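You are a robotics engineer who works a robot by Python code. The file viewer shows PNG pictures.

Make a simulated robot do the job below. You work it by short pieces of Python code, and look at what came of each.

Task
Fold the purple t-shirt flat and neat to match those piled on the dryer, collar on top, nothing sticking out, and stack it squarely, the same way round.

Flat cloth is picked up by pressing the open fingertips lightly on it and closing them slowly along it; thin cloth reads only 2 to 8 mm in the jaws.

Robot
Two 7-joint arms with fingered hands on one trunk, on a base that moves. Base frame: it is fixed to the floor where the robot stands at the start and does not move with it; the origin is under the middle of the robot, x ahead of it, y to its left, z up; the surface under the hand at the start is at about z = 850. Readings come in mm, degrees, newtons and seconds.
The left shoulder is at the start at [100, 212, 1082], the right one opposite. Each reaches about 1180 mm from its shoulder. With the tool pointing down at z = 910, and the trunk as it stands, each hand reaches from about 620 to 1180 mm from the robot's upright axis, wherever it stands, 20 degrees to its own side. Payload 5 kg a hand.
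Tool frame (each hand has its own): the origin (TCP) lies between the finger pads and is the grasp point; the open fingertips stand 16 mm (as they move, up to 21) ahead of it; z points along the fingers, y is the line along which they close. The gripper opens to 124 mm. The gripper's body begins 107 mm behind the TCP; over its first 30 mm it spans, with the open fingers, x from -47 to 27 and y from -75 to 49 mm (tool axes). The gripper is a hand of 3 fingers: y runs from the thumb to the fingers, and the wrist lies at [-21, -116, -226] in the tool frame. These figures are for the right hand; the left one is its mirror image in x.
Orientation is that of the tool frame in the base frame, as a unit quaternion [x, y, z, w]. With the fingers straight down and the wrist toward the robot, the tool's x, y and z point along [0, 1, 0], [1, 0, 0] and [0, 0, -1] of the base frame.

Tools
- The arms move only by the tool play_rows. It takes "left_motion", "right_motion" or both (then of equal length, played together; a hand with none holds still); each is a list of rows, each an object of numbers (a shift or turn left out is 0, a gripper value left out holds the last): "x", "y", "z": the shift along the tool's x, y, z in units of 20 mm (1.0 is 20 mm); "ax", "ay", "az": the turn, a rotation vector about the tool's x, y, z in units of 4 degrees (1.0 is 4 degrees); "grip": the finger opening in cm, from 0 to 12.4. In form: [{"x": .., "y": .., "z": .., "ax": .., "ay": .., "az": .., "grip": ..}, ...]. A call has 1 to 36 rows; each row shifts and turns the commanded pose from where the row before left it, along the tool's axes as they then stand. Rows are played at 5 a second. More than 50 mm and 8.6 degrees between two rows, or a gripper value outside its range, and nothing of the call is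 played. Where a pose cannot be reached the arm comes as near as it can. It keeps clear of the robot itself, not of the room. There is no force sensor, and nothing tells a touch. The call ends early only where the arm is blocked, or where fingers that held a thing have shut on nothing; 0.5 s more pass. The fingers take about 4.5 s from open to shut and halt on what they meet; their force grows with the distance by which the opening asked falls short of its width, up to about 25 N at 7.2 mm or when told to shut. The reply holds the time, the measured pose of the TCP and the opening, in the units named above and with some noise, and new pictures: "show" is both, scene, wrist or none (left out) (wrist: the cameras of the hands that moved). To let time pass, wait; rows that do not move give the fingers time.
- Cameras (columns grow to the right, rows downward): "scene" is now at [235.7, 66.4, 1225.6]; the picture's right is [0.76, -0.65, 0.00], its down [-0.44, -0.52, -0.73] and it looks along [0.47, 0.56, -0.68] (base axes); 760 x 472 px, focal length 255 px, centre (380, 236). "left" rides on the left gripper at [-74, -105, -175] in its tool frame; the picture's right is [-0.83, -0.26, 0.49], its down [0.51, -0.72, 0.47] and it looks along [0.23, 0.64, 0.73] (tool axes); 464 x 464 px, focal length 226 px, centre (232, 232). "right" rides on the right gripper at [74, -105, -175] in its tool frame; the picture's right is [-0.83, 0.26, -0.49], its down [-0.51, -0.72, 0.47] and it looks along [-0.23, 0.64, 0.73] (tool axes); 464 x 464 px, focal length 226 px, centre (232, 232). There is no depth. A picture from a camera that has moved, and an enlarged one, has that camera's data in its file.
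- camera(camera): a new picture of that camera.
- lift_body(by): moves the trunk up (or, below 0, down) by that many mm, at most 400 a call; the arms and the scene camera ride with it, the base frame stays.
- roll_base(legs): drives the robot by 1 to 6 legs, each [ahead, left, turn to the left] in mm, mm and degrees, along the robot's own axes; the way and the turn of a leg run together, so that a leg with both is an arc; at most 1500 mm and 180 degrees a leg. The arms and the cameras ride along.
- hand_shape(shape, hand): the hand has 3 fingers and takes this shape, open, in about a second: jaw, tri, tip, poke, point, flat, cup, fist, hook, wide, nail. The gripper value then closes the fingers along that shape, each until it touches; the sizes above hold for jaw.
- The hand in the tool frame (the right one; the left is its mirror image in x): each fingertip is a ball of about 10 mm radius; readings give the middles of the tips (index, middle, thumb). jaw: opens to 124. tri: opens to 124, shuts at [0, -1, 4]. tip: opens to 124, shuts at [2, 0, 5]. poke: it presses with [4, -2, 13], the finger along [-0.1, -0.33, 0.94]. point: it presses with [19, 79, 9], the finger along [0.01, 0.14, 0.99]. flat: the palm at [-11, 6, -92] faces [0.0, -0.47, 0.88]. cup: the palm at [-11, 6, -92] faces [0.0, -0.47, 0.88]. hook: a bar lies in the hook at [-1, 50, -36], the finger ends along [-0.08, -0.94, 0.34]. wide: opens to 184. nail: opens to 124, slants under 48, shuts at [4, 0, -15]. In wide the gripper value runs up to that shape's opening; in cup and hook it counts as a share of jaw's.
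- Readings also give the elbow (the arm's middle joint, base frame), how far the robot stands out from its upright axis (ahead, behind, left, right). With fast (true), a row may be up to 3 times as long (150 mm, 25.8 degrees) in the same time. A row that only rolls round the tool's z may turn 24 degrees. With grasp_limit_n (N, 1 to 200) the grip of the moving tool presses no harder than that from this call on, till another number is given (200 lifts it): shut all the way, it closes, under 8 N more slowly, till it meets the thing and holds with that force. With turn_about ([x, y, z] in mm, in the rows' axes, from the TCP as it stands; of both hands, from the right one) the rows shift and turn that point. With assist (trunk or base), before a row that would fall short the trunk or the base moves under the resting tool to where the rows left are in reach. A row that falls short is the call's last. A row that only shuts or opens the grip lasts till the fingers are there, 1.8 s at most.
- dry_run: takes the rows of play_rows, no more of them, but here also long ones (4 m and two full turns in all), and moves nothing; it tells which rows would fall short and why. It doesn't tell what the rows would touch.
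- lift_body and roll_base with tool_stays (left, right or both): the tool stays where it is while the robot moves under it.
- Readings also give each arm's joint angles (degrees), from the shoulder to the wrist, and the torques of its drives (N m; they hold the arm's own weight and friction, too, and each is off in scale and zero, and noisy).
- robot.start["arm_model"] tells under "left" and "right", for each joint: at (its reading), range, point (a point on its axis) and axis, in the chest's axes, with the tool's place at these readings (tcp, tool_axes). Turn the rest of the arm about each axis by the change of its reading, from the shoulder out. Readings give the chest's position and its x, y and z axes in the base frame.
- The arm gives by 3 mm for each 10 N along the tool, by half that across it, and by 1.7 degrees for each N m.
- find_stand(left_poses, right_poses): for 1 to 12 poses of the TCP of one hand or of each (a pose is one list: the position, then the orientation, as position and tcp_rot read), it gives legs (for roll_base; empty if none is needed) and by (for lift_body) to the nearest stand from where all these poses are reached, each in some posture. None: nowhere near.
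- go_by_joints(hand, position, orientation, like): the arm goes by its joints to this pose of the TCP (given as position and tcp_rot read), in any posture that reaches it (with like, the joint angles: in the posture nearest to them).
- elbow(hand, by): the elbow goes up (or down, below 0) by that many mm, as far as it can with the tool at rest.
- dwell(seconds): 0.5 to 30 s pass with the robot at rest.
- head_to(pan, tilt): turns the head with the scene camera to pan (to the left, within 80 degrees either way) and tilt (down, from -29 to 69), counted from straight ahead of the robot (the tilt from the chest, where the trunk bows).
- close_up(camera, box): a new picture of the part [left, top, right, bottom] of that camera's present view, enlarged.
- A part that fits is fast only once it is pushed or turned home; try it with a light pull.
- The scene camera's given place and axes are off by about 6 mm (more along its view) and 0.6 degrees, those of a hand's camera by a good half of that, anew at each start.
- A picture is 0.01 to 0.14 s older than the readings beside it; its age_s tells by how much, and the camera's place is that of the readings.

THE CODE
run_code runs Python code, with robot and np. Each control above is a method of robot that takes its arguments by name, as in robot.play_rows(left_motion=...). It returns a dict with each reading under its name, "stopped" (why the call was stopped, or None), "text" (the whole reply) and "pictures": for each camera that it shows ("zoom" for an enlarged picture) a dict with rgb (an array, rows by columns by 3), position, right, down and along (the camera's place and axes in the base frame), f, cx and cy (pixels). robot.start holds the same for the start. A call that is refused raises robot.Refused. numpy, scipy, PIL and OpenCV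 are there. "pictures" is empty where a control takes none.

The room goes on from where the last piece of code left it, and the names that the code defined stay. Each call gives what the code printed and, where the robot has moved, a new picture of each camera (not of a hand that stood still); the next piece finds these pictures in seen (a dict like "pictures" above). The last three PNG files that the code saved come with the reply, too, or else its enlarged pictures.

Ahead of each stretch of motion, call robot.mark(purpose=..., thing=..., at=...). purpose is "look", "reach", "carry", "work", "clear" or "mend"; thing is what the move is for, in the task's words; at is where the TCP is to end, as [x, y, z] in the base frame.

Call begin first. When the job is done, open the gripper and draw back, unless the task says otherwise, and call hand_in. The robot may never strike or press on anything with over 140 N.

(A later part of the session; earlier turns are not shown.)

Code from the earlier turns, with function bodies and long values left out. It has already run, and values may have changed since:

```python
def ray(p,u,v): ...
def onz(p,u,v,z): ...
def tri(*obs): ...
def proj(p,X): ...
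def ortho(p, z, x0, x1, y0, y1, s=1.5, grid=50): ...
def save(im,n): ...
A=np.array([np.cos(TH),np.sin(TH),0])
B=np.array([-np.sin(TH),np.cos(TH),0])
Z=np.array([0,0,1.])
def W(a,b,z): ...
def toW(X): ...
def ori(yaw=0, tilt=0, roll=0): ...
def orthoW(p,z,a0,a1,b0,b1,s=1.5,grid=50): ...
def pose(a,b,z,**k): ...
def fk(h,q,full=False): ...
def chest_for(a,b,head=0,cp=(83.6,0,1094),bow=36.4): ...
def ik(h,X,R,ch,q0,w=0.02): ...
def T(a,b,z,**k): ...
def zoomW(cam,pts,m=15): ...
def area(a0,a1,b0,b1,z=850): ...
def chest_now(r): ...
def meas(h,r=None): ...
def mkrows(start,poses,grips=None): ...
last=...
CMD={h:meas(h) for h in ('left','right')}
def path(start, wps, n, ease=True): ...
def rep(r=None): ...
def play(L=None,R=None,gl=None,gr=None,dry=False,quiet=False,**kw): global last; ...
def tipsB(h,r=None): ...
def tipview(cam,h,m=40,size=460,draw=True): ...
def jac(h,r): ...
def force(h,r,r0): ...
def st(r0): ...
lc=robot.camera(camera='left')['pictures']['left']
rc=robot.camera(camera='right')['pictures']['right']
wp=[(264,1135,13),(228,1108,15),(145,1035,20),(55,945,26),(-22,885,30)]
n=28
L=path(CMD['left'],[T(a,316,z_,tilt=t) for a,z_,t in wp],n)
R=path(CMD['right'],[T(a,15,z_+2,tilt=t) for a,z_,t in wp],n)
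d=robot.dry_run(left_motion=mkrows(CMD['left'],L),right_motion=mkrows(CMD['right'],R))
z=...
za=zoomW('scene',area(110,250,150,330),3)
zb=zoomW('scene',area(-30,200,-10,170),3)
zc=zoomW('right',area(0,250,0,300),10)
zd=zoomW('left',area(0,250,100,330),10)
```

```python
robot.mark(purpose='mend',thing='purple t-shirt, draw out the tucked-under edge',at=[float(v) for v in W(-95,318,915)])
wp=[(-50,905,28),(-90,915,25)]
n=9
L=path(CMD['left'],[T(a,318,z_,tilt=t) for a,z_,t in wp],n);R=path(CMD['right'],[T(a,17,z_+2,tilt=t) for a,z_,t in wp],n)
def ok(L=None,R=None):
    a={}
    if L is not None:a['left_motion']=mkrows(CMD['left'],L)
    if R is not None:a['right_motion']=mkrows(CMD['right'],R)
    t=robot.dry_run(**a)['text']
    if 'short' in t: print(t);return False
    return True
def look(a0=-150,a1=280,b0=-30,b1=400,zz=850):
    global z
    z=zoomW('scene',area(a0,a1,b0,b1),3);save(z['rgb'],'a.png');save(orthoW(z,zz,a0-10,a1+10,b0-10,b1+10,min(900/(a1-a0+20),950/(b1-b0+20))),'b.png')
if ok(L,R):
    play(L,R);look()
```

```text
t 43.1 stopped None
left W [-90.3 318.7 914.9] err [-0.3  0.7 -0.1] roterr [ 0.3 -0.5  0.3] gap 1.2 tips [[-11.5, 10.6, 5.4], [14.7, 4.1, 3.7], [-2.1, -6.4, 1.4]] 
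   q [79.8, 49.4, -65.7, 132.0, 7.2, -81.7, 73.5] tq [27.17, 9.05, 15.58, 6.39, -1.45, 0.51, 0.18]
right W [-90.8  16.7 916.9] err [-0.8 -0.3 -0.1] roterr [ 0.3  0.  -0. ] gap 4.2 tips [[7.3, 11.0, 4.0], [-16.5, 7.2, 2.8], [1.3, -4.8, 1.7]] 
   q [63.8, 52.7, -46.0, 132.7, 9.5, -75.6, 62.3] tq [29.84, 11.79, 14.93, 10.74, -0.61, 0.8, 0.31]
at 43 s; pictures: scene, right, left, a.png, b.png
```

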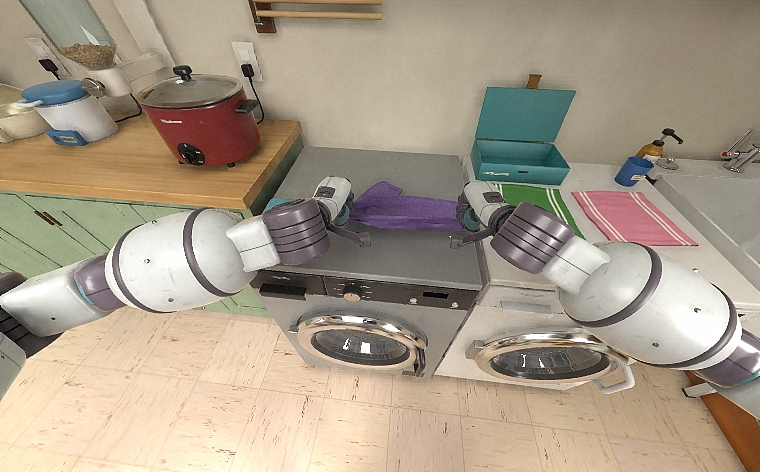

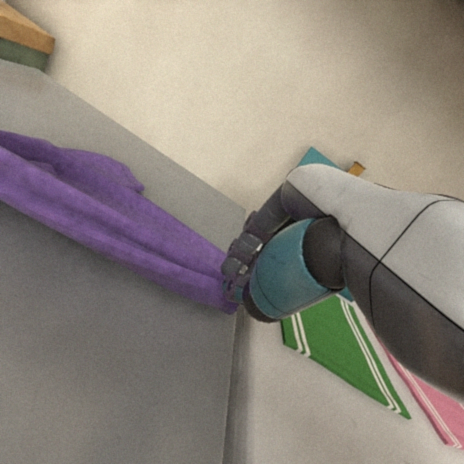

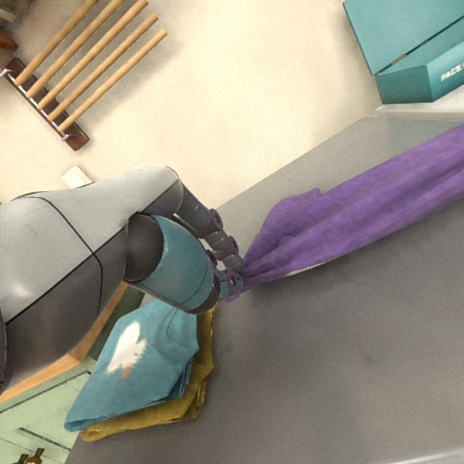

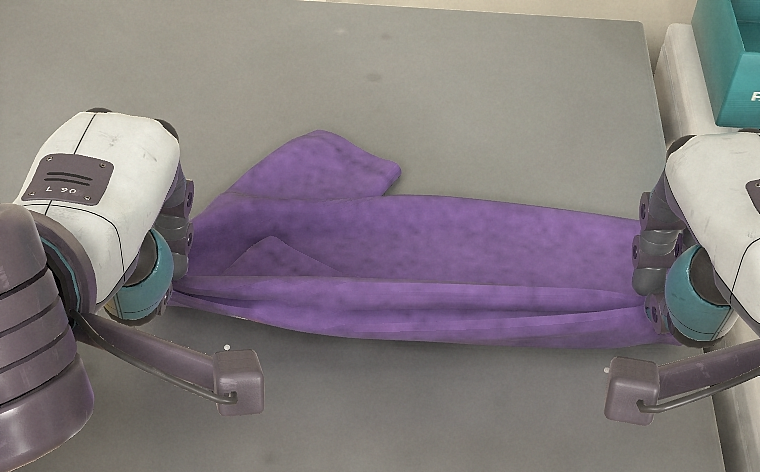

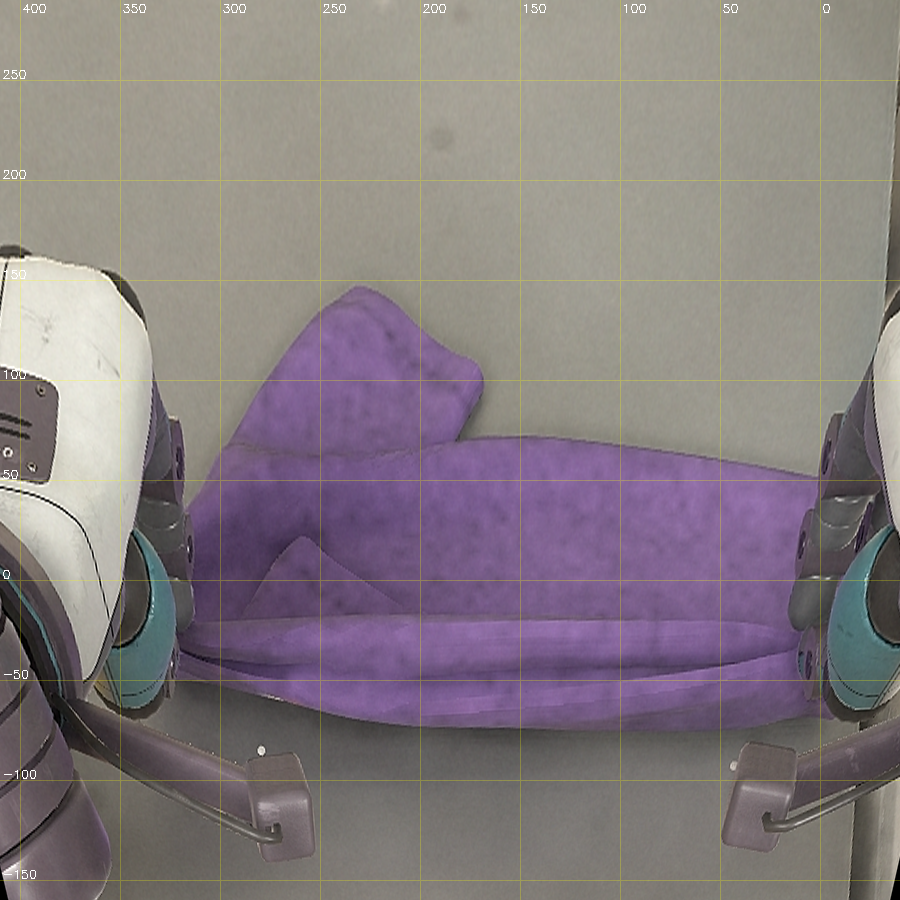

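```python
robot.mark(purpose='mend',thing='purple t-shirt, raise it to free the tucked edge',at=[float(v) for v in W(60,318,1075)])
wp=[(-20,1000,20),(60,1075,15)]
n=14
L=path(CMD['left'],[T(a,318,z_,tilt=t) for a,z_,t in wp],n);R=path(CMD['right'],[T(a,17,z_+2,tilt=t) for a,z_,t in wp],n)
if ok(L,R):
    play(L,R)
    z=zoomW('scene',area(-20,200,-20,380)+[W(60,0,1100),W(60,350,1100)],5);save(z['rgb'],'a.png')
```

```text
t 46.8 stopped None
left W [  60.3  318.2 1074.6] err [ 0.3  0.2 -0.4] roterr [-0.1 -0.3  0.2] gap 1.2 tips [[-11.5, 10.6, 5.4], [14.7, 4.1, 3.7], [-2.1, -6.4, 1.4]] 
   q [99.8, 38.6, -57.3, 108.0, 35.8, -85.0, 55.3] tq [37.26, 4.87, 16.89, 2.54, -1.22, 1.14, 0.17]
right W [  59.2   16.3 1077.2] err [-0.8 -0.7  0.2] roterr [-0.2 -0.2 -0.2] gap 4.2 tips [[7.3, 11.0, 4.0], [-16.5, 7.2, 2.8], [1.3, -4.8, 1.7]] 
   q [90.5, 40.0, -43.4, 108.6, 34.6, -86.0, 44.5] tq [43.9, 5.77, 15.95, 8.72, -0.42, 1.5, 0.45]
at 47 s; pictures: scene, right, left, a.png
```

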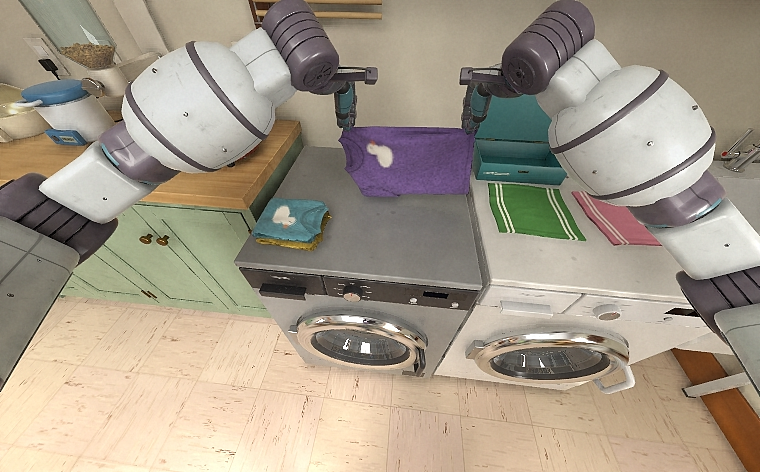

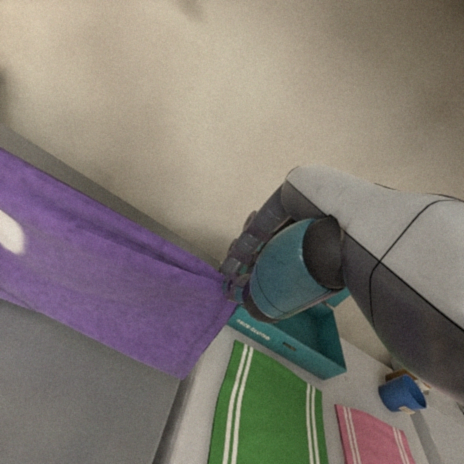

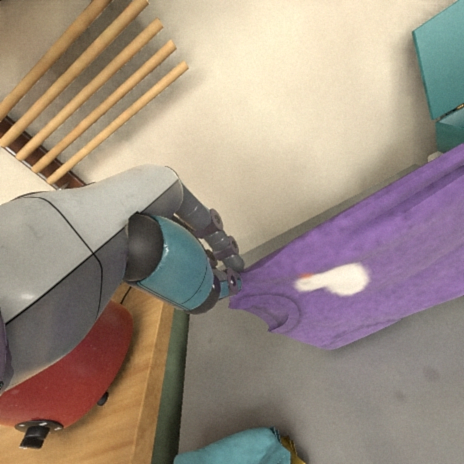

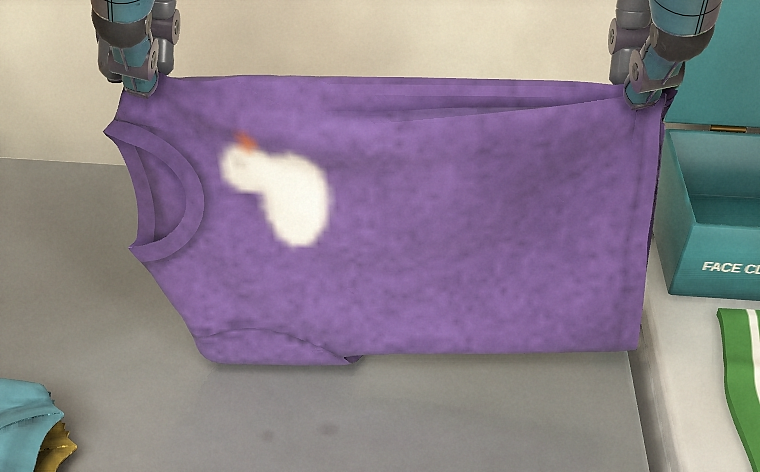

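```python
z=zoomW('scene',area(-20,200,-20,380)+[W(60,0,1100),W(60,350,1100)],5)
lc=robot.camera(camera='left')['pictures']['left'];rc=robot.camera(camera='right')['pictures']['right']
for nm,o in {'hem':((z,638,349),(rc,182,377)),'colnear':((z,129,248),(lc,268,331)),'colfar':((z,104,131),(lc,229,306))}.items():
    X,e=tri(*o);print(nm,toW(X).round(1),e)
save(np.hstack([tipview('scene','left',22,draw=False),tipview('scene','right',22,draw=False)]),'b.png')
save(np.hstack([tipview('left','left',70,draw=False),tipview('right','right',70,draw=False)]),'a.png')
save(np.hstack([lc['rgb'],rc['rgb']]),'c.png')
```

```text
hem [ 40.2 -20.1 893. ] [2.8, 2.8]
colnear [ 77.8 341.6 938. ] [0.4, 0.4]
colfar [  70.2  346.8 1028.1] [0.2, 0.2]
at 48 s; pictures: b.png, a.png, c.png
```

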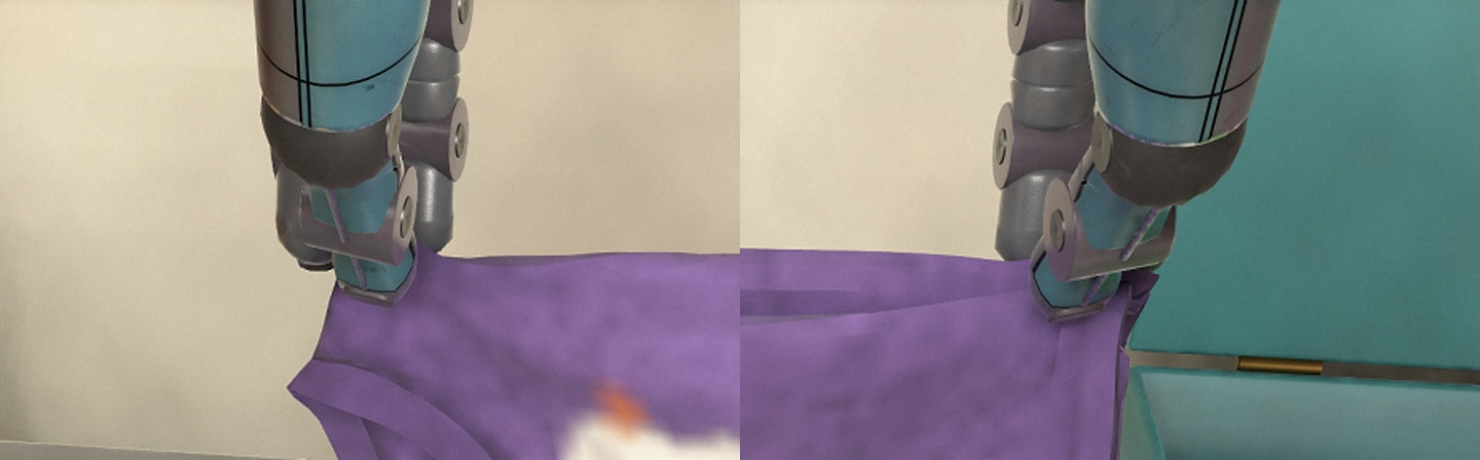

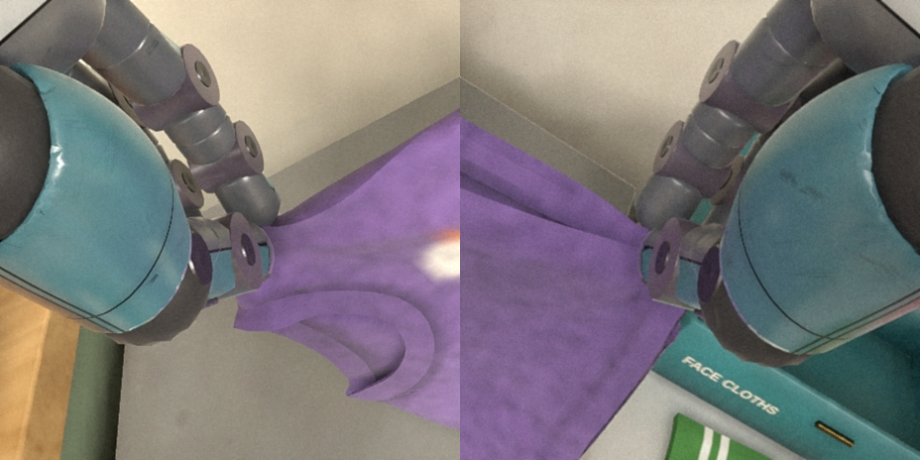

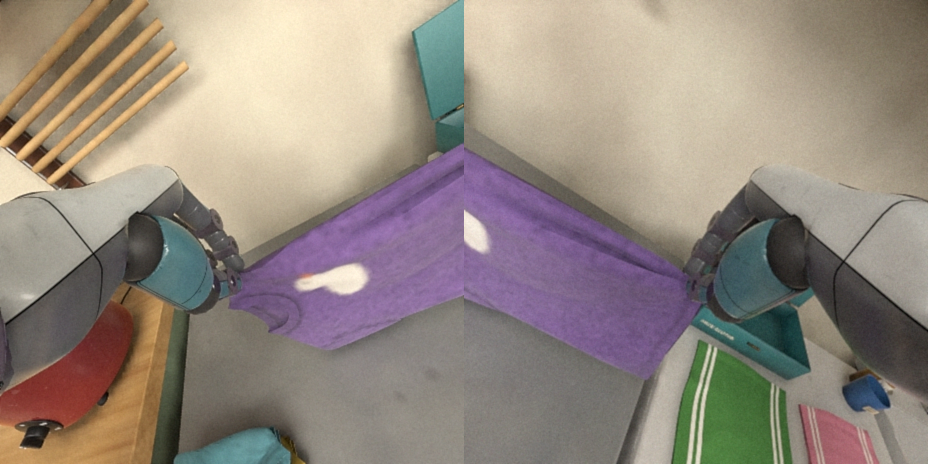

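```python
robot.mark(purpose='work',thing='purple t-shirt, lay it front-down with the first side folded in',at=[float(v) for v in W(-150,322,873)])
wp=[(42,1048,17),(5,1025,20),(-45,990,22)]
n=7
L=path(CMD['left'],[T(a,323,z_+6,tilt=t) for a,z_,t in wp],n,ease=False);R=path(CMD['right'],[T(a,24,z_,tilt=t) for a,z_,t in wp],n,ease=False)
if ok(L,R):
    play(L,R)
    z=zoomW('scene',area(-60,180,-20,380)+[W(-45,0,1000),W(-45,350,1000)],5);save(z['rgb'],'a.png')
```

```text
t 49.6 stopped None
left W [-45.2 323.9 995.9] err [-0.2  0.9 -0.1] roterr [ 0.2 -0.2 -0. ] gap 1.2 tips [[-11.0, 9.7, 4.2], [14.7, 4.1, 3.7], [-2.1, -6.4, 1.4]] 
   q [88.7, 47.0, -60.4, 127.3, 21.5, -84.8, 66.9] tq [30.38, 7.51, 15.81, 3.67, -1.38, 0.74, 0.21]
right W [-45.8  23.8 989.8] err [-0.8 -0.2 -0.2] roterr [0.1 0.3 0. ] gap 4.2 tips [[7.3, 11.0, 4.0], [-16.4, 6.8, 2.4], [1.3, -4.8, 1.7]] 
   q [74.9, 48.3, -44.1, 127.9, 21.3, -82.0, 56.3] tq [36.09, 8.41, 15.12, 11.5, -0.57, 0.85, 0.46]
at 50 s; pictures: scene, right, left, a.png
```

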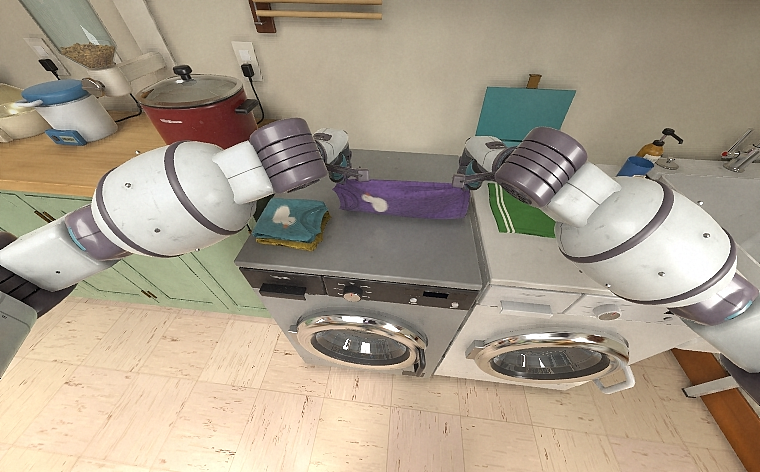

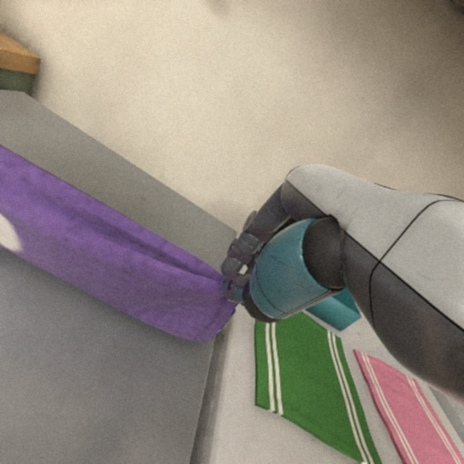

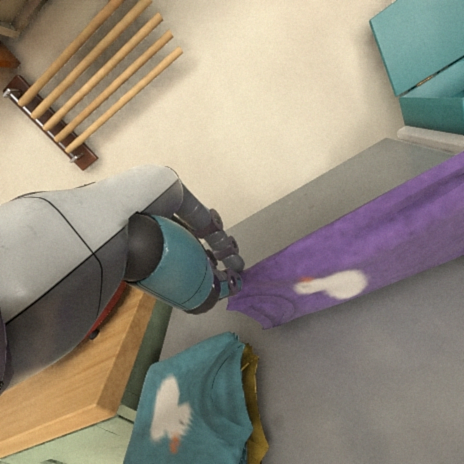

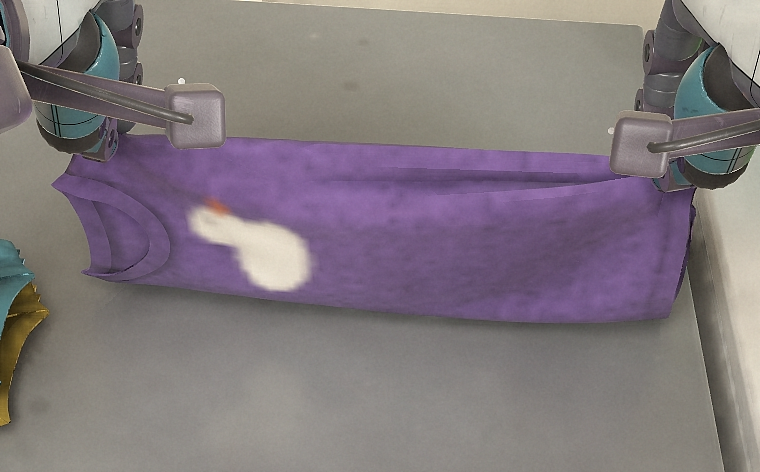

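```python
n=12
L=path(CMD['left'],[T(-100,323,930,tilt=22),T(-152,322,874,tilt=22)],n);R=path(CMD['right'],[T(-98,24,928,tilt=22),T(-145,23,876,tilt=22)],n)
if ok(L,R):
    play(L,R);look(-200,180)
```

```text
t 53.5 stopped None
left W [-152.5  323.3  873. ] err [-0.5  1.3 -1. ] roterr [-0.1 -0.1  0.2] gap 1.2 tips [[-11.0, 9.7, 4.2], [14.7, 4.1, 3.7], [-2.1, -6.4, 1.4]] 
   q [75.2, 51.8, -68.7, 137.5, 3.4, -84.6, 76.7] tq [23.52, 10.84, 13.63, 7.38, -1.54, 0.45, 0.15]
right W [-145.5   22.5  876.9] err [-0.5 -0.5  0.9] roterr [ 0.1  0.1 -0.1] gap 4.2 tips [[7.3, 11.0, 4.0], [-16.5, 7.0, 2.7], [1.3, -4.8, 1.7]] 
   q [59.1, 54.9, -48.5, 137.4, 6.3, -77.4, 66.1] tq [27.31, 13.02, 12.77, 12.6, -0.76, 0.71, 0.34]
at 54 s; pictures: scene, right, left, a.png, b.png
```

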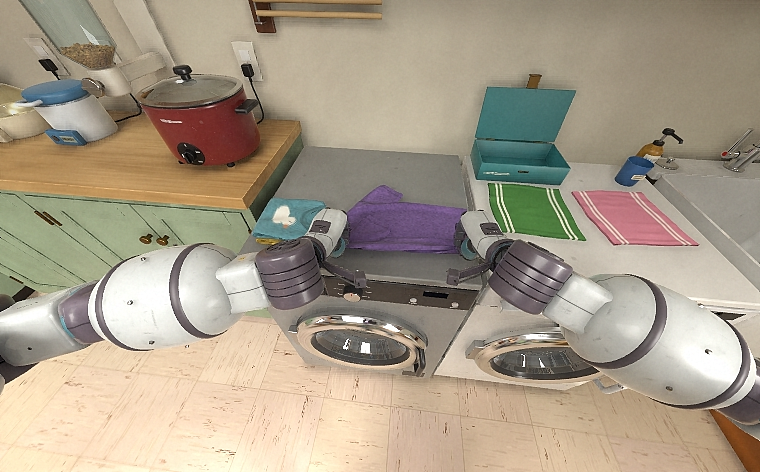

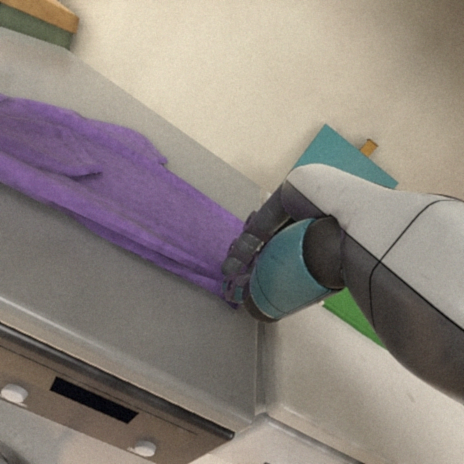

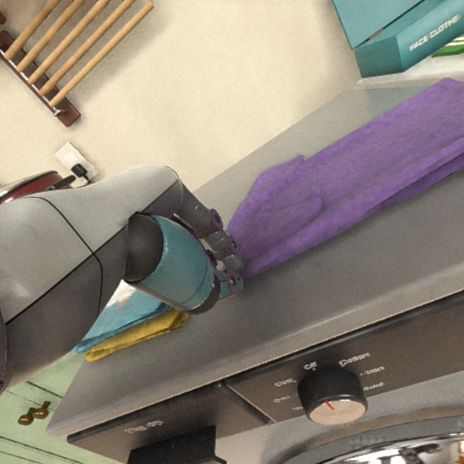

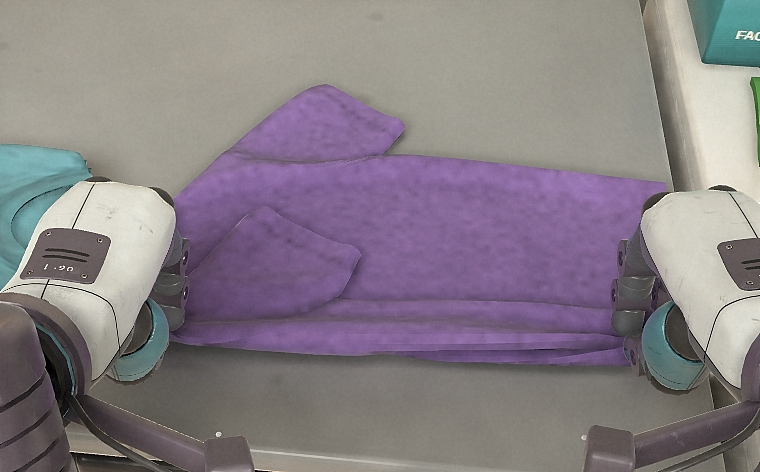

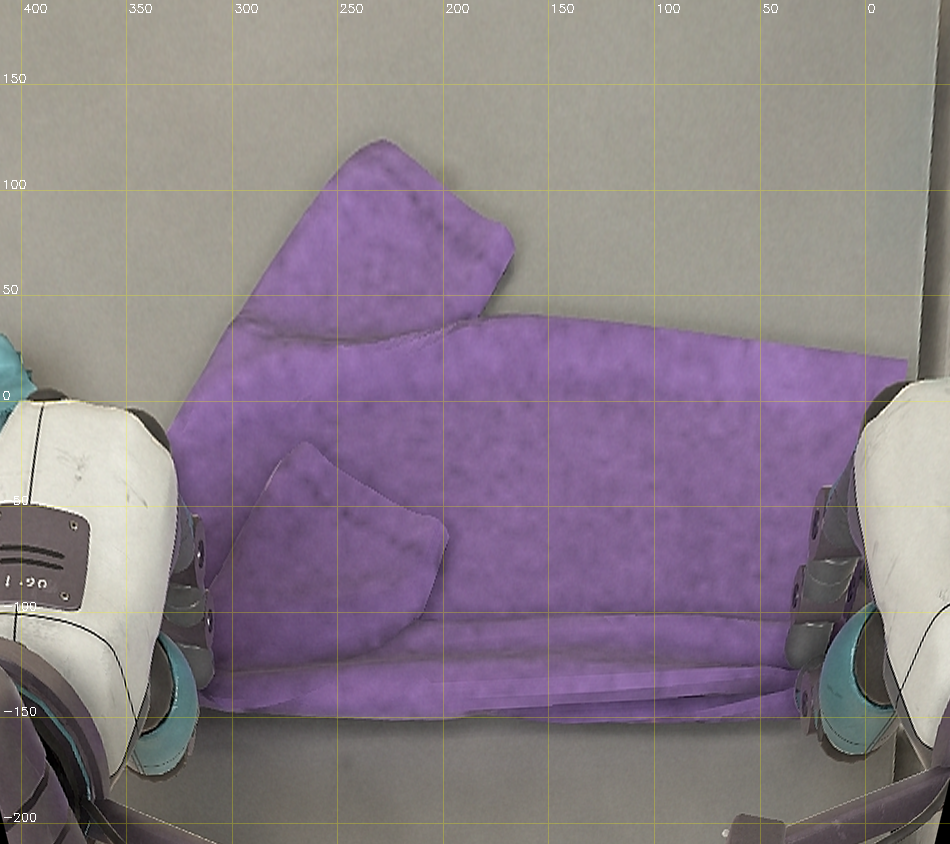

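```python
robot.mark(purpose='clear',thing='purple t-shirt',at=[float(v) for v in W(-100,320,950)])
L=[CMD['left']]*3+path(CMD['left'],[T(-155,322,905,tilt=18),T(-90,322,960,tilt=0)],8)
R=[CMD['right']]*3+path(CMD['right'],[T(-148,23,907,tilt=18),T(-90,12,960,tilt=0)],8)
g=[14,22,30]+[32]*8
if ok(L,R):
    play(L,R,g,g);look(-200,180)
```

```text
t 57.8 stopped None
left W [-90.3 323.  959.1] err [-0.3  1.  -0.9] roterr [ 0.2 -0.4  0.3] gap 32.0 tips [[-8.6, 25.4, 5.2], [15.8, 25.9, 5.7], [1.8, -27.3, 3.2]] 
   q [90.6, 45.0, -58.5, 123.0, 43.7, -93.7, 63.4] tq [31.03, 7.13, 16.49, 2.9, -1.03, 0.98, 0.21]
right W [-90.2  11.5 960.4] err [-0.2 -0.5  0.4] roterr [-0.1 -0.2 -0.1] gap 30.5 tips [[9.2, 25.4, 5.2], [-14.6, 25.4, 5.0], [-0.3, -26.7, 3.9]] 
   q [78.9, 47.5, -43.0, 123.7, 42.4, -94.8, 52.3] tq [36.19, 7.57, 16.39, 9.68, -0.26, 1.11, 0.09]
at 58 s; pictures: scene, right, left, a.png, b.png
```

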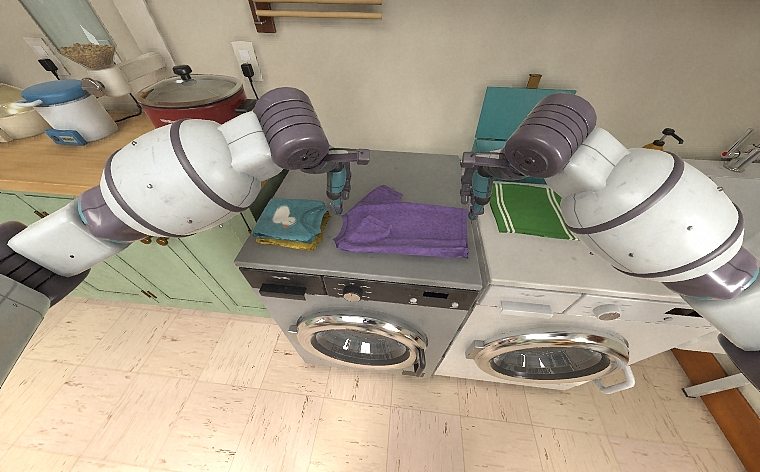

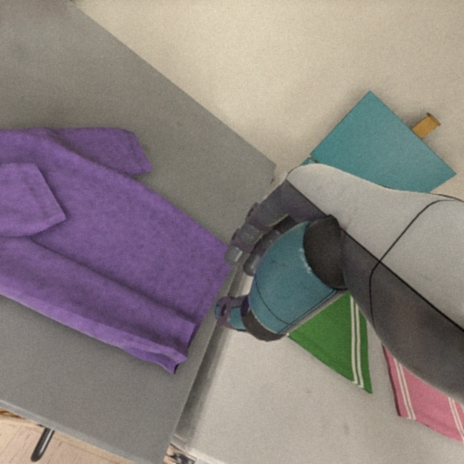

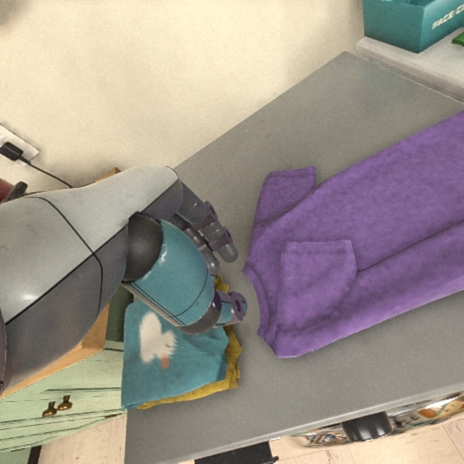

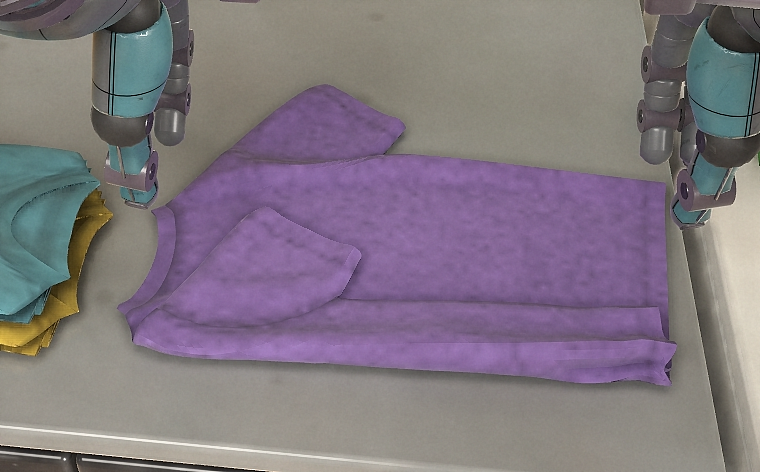

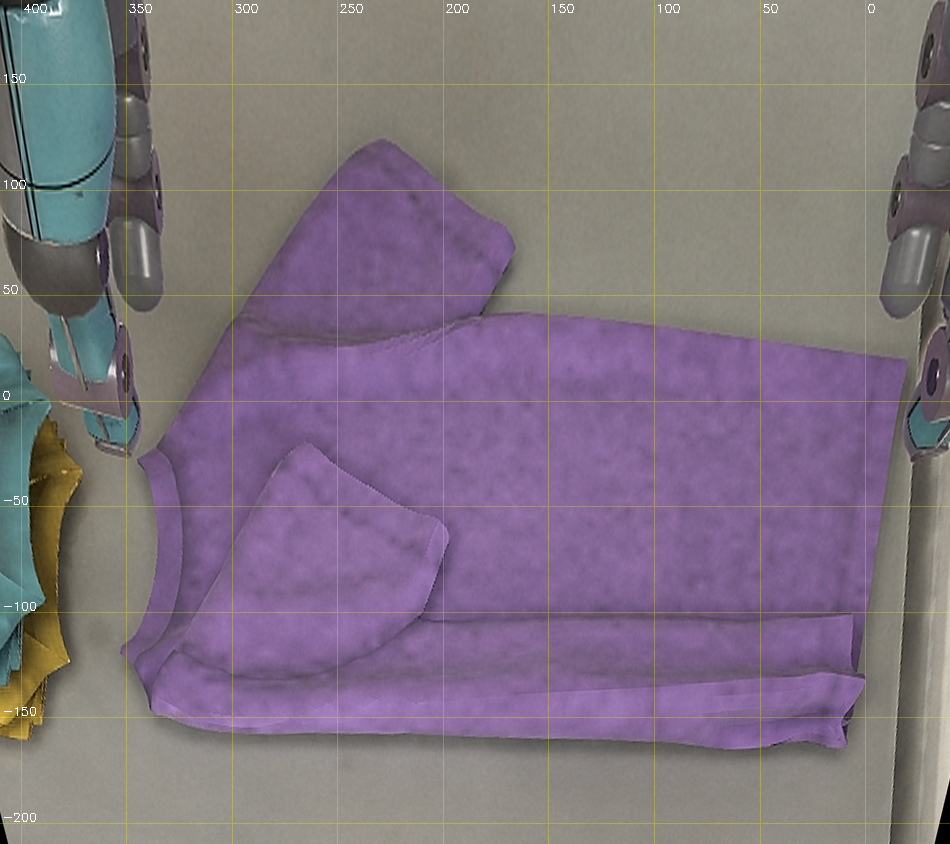

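```python
za=zoomW('scene',area(-175,-90,-10,110,858),3);save(za['rgb'],'a.png')
zb=zoomW('right',area(-175,-90,-15,110,858),5);zd=zoomW('left',area(-175,30,180,360,855),5);save(np.hstack([zd['rgb'],zb['rgb']]),'b.png')
zc=zoomW('scene',area(-170,60,180,360,855),3);save(zc['rgb'],'c.png')
```

```text
at 58 s; pictures: a.png, b.png, c.png
```

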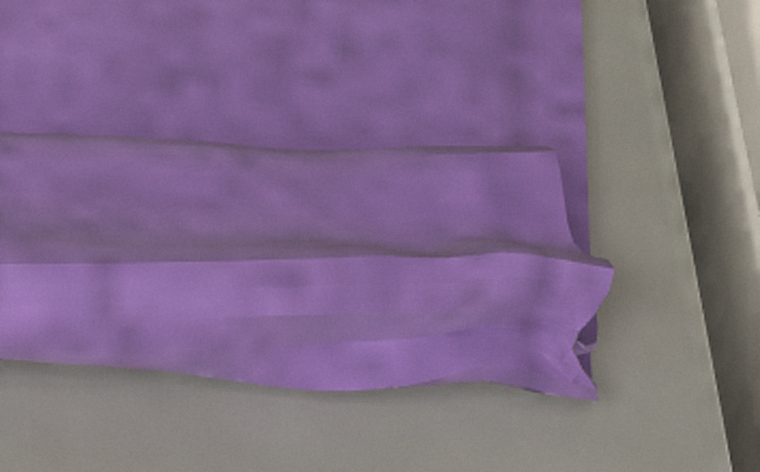

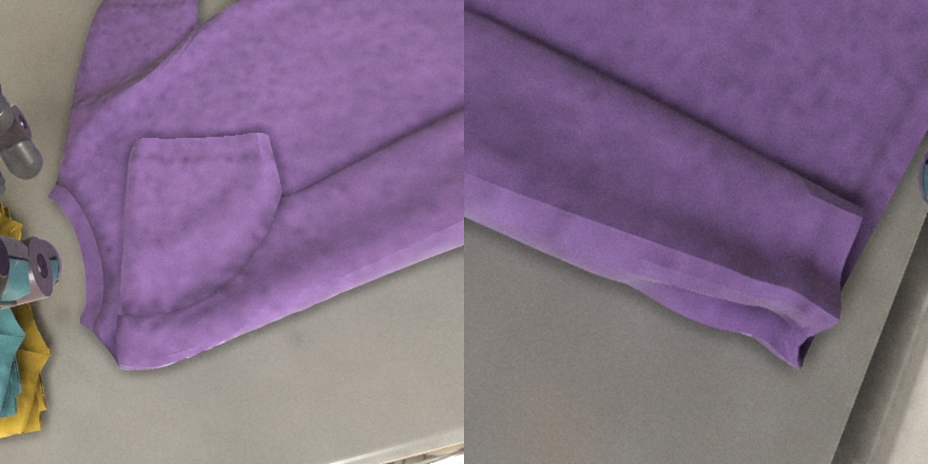

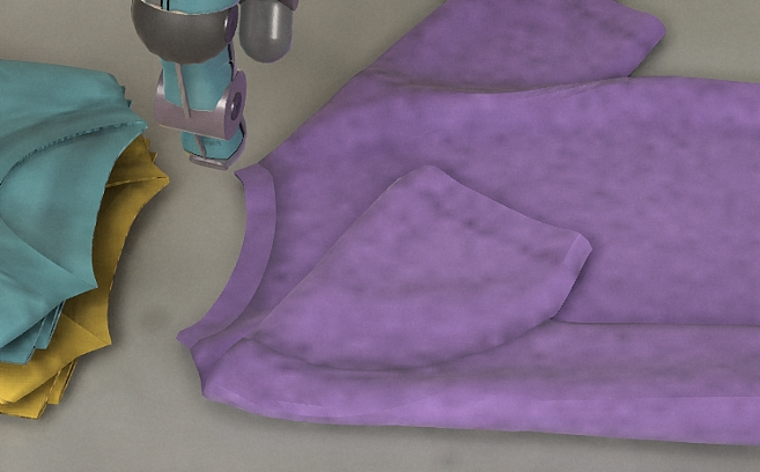

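```python
def shifted(p,db=9,da=0,dz=0):
    q=dict(p);q['position']=np.array(p['position'])+B*db+A*da+Z*dz;return q
zbs=shifted(zb)
for nm,o in {'ridge2':((za,613,267),(zbs,375,322)),'ridge1':((za,597,399),(zbs,337,367)),'flapc':((za,555,151),(zbs,399,213)),
 'cuff1top':((zc,428,166),(zd,132,141)),'cuff1bot':((zc,592,251),(zd,269,136)),'pit1':((zc,553,318),(zd,282,195)),'colA':((zc,236,172),(zd,49,195)),'colB':((zc,177,338),(zd,81,320)),'shfold':((zc,204,394),(zd,119,367)),'pit2':((zc,628,77),(zd,197,24))}.items():
    X,e=tri(*o);print(nm,toW(X).round(1),e)
ze=zoomW('right',area(-40,130,-20,320,855),5);zf=zoomW('left',area(-40,130,100,320,855),5);save(np.hstack([zf['rgb'],ze['rgb']]),'b.png')
```

```text
ridge2 [-150.2    9.4  872.6] [0.1, 0.1]
ridge1 [-164.3    9.5  850. ] [0.4, 0.4]
flapc [-109.3   10.6  859.2] [0.7, 0.7]
cuff1top [-14.5 268.9 844.6] [2.8, 2.8]
cuff1bot [-62.3 196.3 846.9] [0.6, 0.6]
pit1 [-97.6 210.9 845.3] [0.5, 0.5]
colA [-18.6 346.9 841.5] [0.2, 0.2]
colB [-110.5  355.6  840. ] [0.1, 0.1]
shfold [-145.4  338.7  849.7] [0.5, 0.5]
pit2 [ 54.9 182.7 837.6] [0.3, 0.3]
at 58 s; pictures: b.png
```

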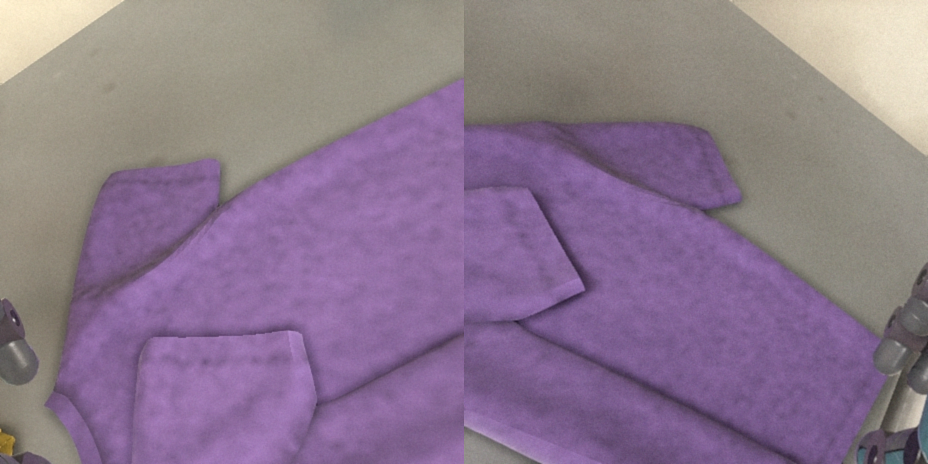

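```python
SO=np.array([-112.5,1.]);SA=np.radians(6.5)
def S(ap,bp): return SO+ap*np.array([np.cos(SA),-np.sin(SA)])+bp*np.array([np.sin(SA),np.cos(SA)])
OFF={'left':np.array([0,1.5,0]),'right':np.array([0,9.,2*0])}
def TS(h,ap,bp,z,yaw=0,**k):
    a,b=S(ap,bp)-OFF[h][:2];return T(a,b,z,yaw=yaw-np.degrees(SA),**k)
robot.mark(purpose='reach',thing='purple t-shirt, far cuff and far hem corner',at=[float(v) for v in TS('left',178,243,862)[0]])
n=9
L=path(CMD['left'],[TS('left',140,255,925),TS('left',178,243,882)],n);R=path(CMD['right'],[TS('right',95,18,920),TS('right',113,18,884)],n)
if ok(L,R):
    play(L,R,26,26)
    save(np.hstack([tipview('scene','left',22),tipview('scene','right',22)]),'b.png')
    lc=robot.camera(camera='left')['pictures']['left'];rc=robot.camera(camera='right')['pictures']['right']
    save(np.hstack([orthoW(lc,850,-40,180,140,340,2.5),orthoW(rc,850,-110,110,-70,130,2.5)]),'a.png')
```

```text
t 60.1 stopped None
left W [ 91.6 221.1 881.4] err [-0.2  0.3 -0.6] roterr [-0.   0.2  0.3] gap 25.0 tips [[-9.5, 23.1, 5.1], [16.3, 22.6, 5.3], [-0.2, -23.1, 2.7]] 
   q [93.5, 25.9, -63.9, 88.9, 38.3, -77.6, 48.5] tq [40.47, 2.04, 16.64, 6.73, -0.77, 1.15, 0.16]
right W [  1.8  -3.3 884.7] err [-0.  -0.4  0.7] roterr [ 0.1 -0.2 -0.2] gap 26.0 tips [[8.2, 23.6, 5.2], [-15.3, 23.5, 4.0], [0.4, -23.9, 3.8]] 
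   q [77.6, 42.1, -46.2, 108.4, 34.1, -87.6, 51.2] tq [40.86, 8.03, 16.77, 11.16, -0.14, 1.19, 0.45]
at 60 s; pictures: scene, right, left, b.png, a.png
```

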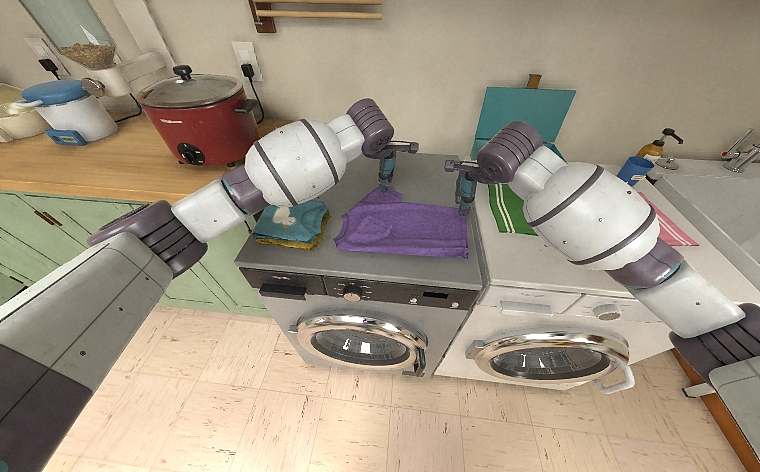

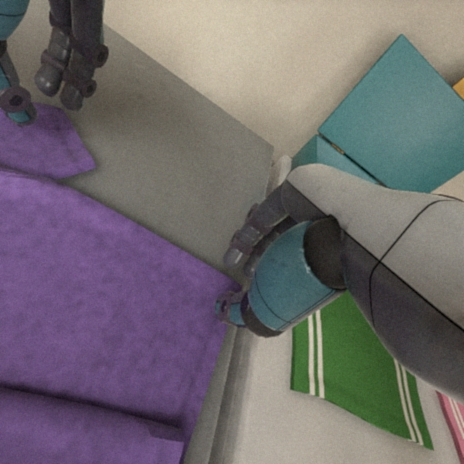

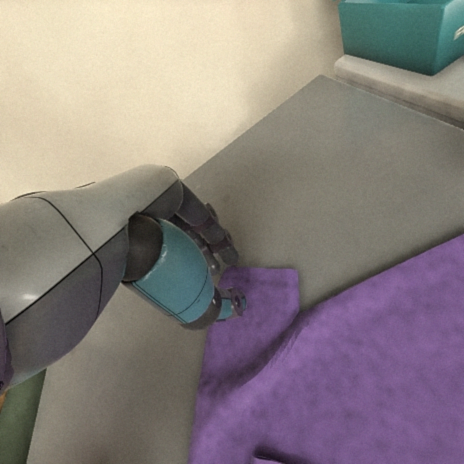

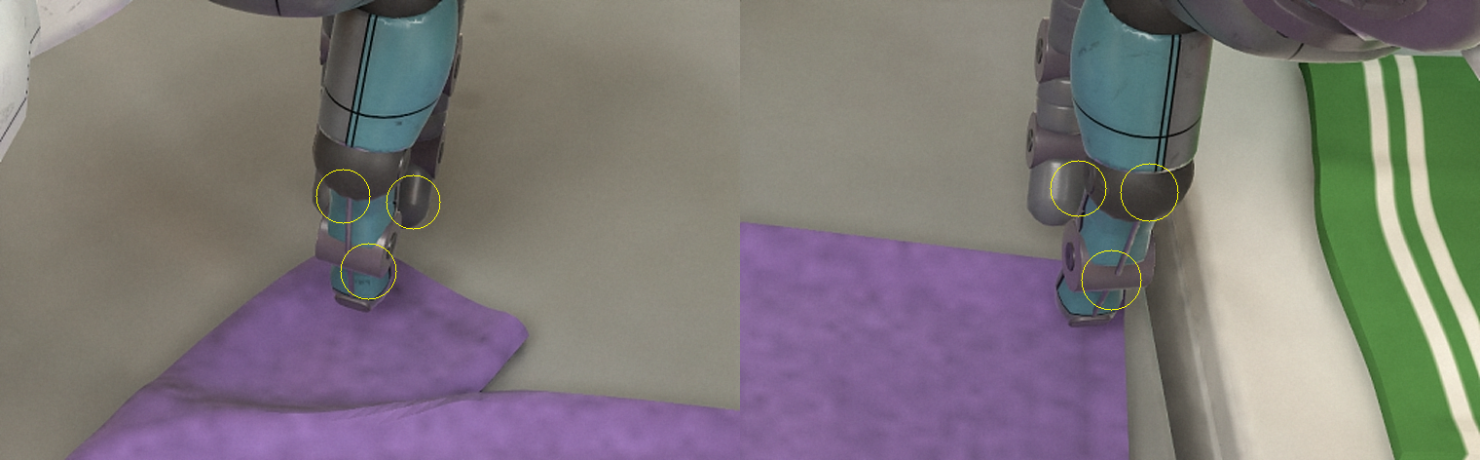

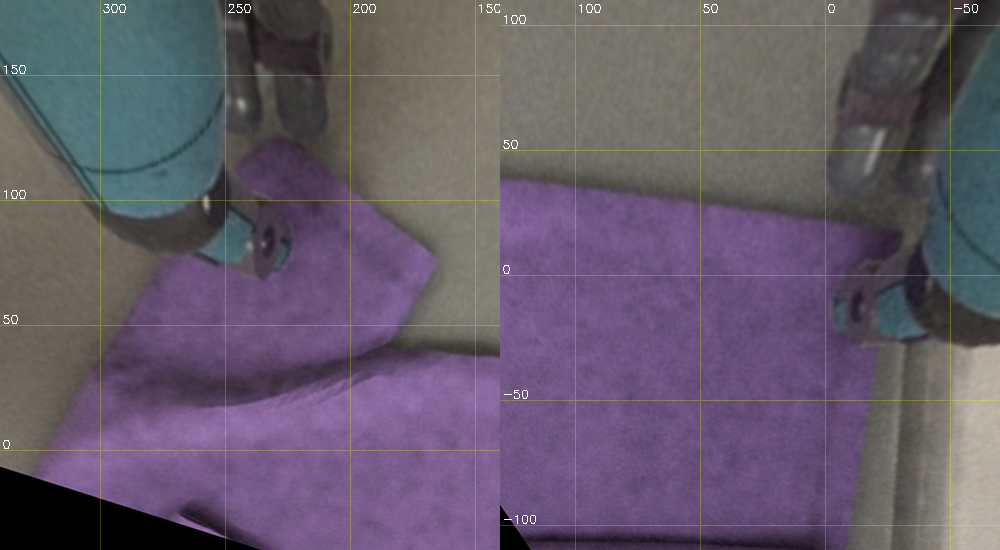

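```python
r0=last
pl=TS('left',176,243,860);pr=TS('right',110,18,862)
play(path(CMD['left'],[pl],5),path(CMD['right'],[pr],5),quiet=True);st(r0)
ez={h:toW(meas(h)[0])[2]-toW(CMD[h][0])[2] for h in ('left','right')}
dl=float(np.clip(ez['left']-2.8,-3,2));dr=float(np.clip(ez['right']-3.5,-3,2));print(dl,dr)
robot.mark(purpose='work',thing='purple t-shirt, pinch far cuff and hem corner',at=[float(v) for v in pl[0]])
g=[26,22,18,14,8,0,0,0]
play([(pl[0]+Z*dl,pl[1])]*len(g),[(pr[0]+Z*dr,pr[1])]*len(g),g,g);st(r0)
save(np.hstack([tipview('scene','left',22,draw=False),tipview('scene','right',22,draw=False)]),'b.png')
save(np.hstack([tipview('left','left',60,draw=False),tipview('right','right',60,draw=False)]),'a.png')
```

```text
left z 862.7 err [-0.9 -0.5  2.7] F [ 1.5 -0.2  4.9] gap 26.0 tz [5.1, 5.4, 2.7] | right z 865.5 err [-0.8 -0.4  3.5] F [0.5 0.7 5. ] gap 26.8 tz [5.2, 4.0, 4.5]
-0.09999999999995435 0.0
t 64.1 stopped None
left W [ 89.  220.2 861.7] err [-0.9 -0.8  1.8] roterr [-0.3 -0.   0.1] gap 4.0 tips [[-7.9, 12.1, 5.5], [15.7, 8.6, 2.6], [-0.1, -7.2, 1.1]] 
   q [92.4, 26.1, -64.8, 88.8, 37.3, -75.9, 49.3] tq [37.44, 2.76, 14.57, 5.44, -0.41, 0.48, 0.08]
right W [ -1.7  -3.6 864.2] err [-0.5 -1.1  2.2] roterr [ 0.  -0.2 -0. ] gap 8.0 tips [[8.3, 11.8, 3.3], [-14.9, 8.6, 2.0], [1.8, -6.2, 1.1]] 
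   q [76.3, 42.6, -47.3, 108.3, 33.0, -85.6, 52.1] tq [37.55, 7.55, 15.13, 9.84, 0.1, 0.49, 0.33]
left z 861.7 err [-0.9 -0.8  1.8] F [ 1.  -0.9  3.6] gap 4.0 tz [5.5, 2.6, 1.1] | right z 864.2 err [-0.5 -1.1  2.2] F [0.6 0.5 4.2] gap 8.0 tz [3.3, 2.0, 1.1]
at 64 s; pictures: scene, right, left, b.png, a.png
```

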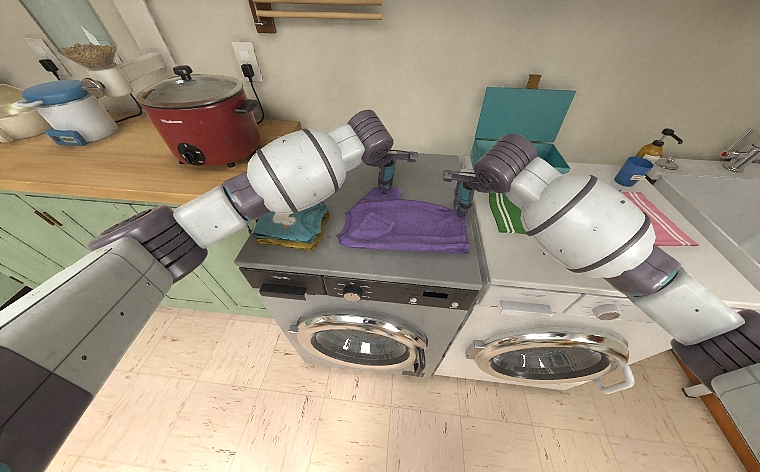

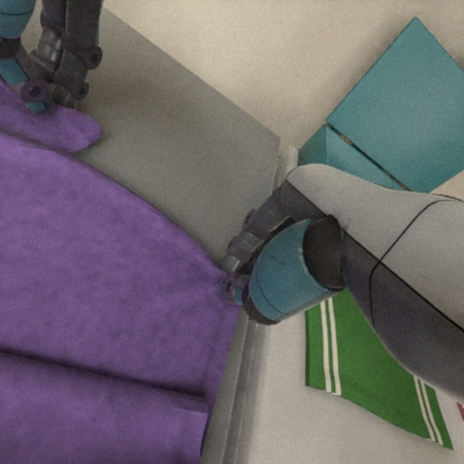

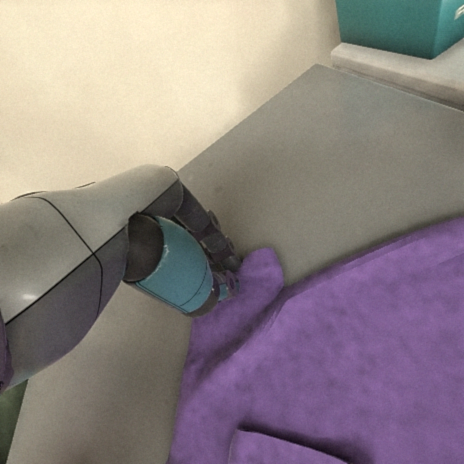

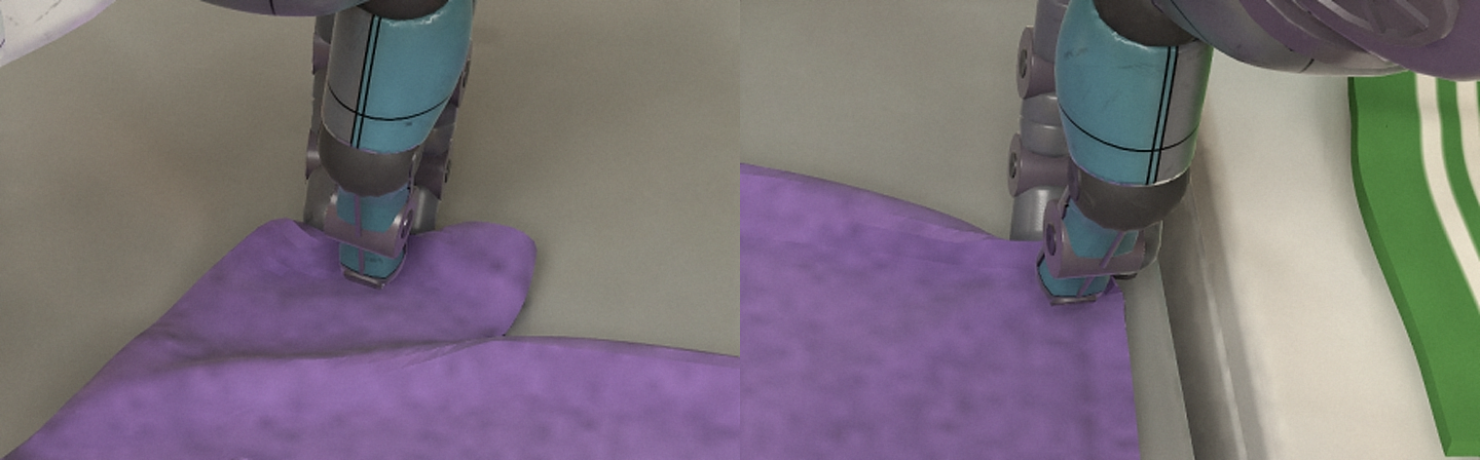

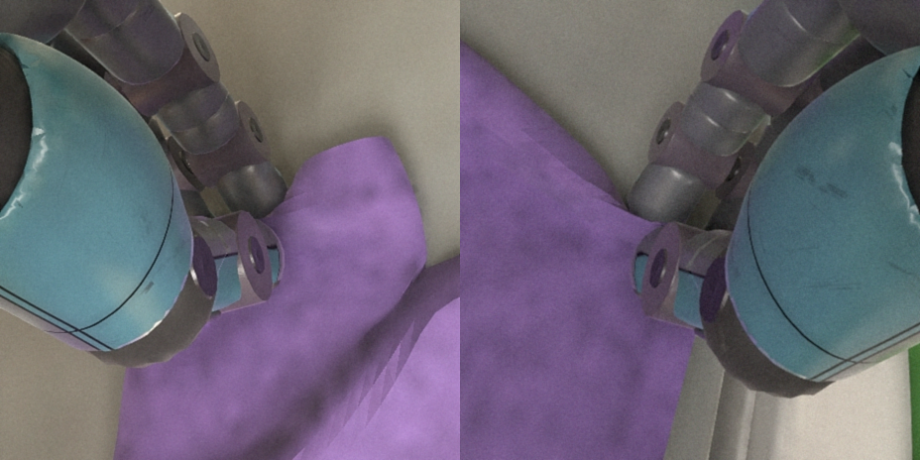

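```python
look(-200,180)
```

```text
at 64 s; pictures: a.png, b.png
```

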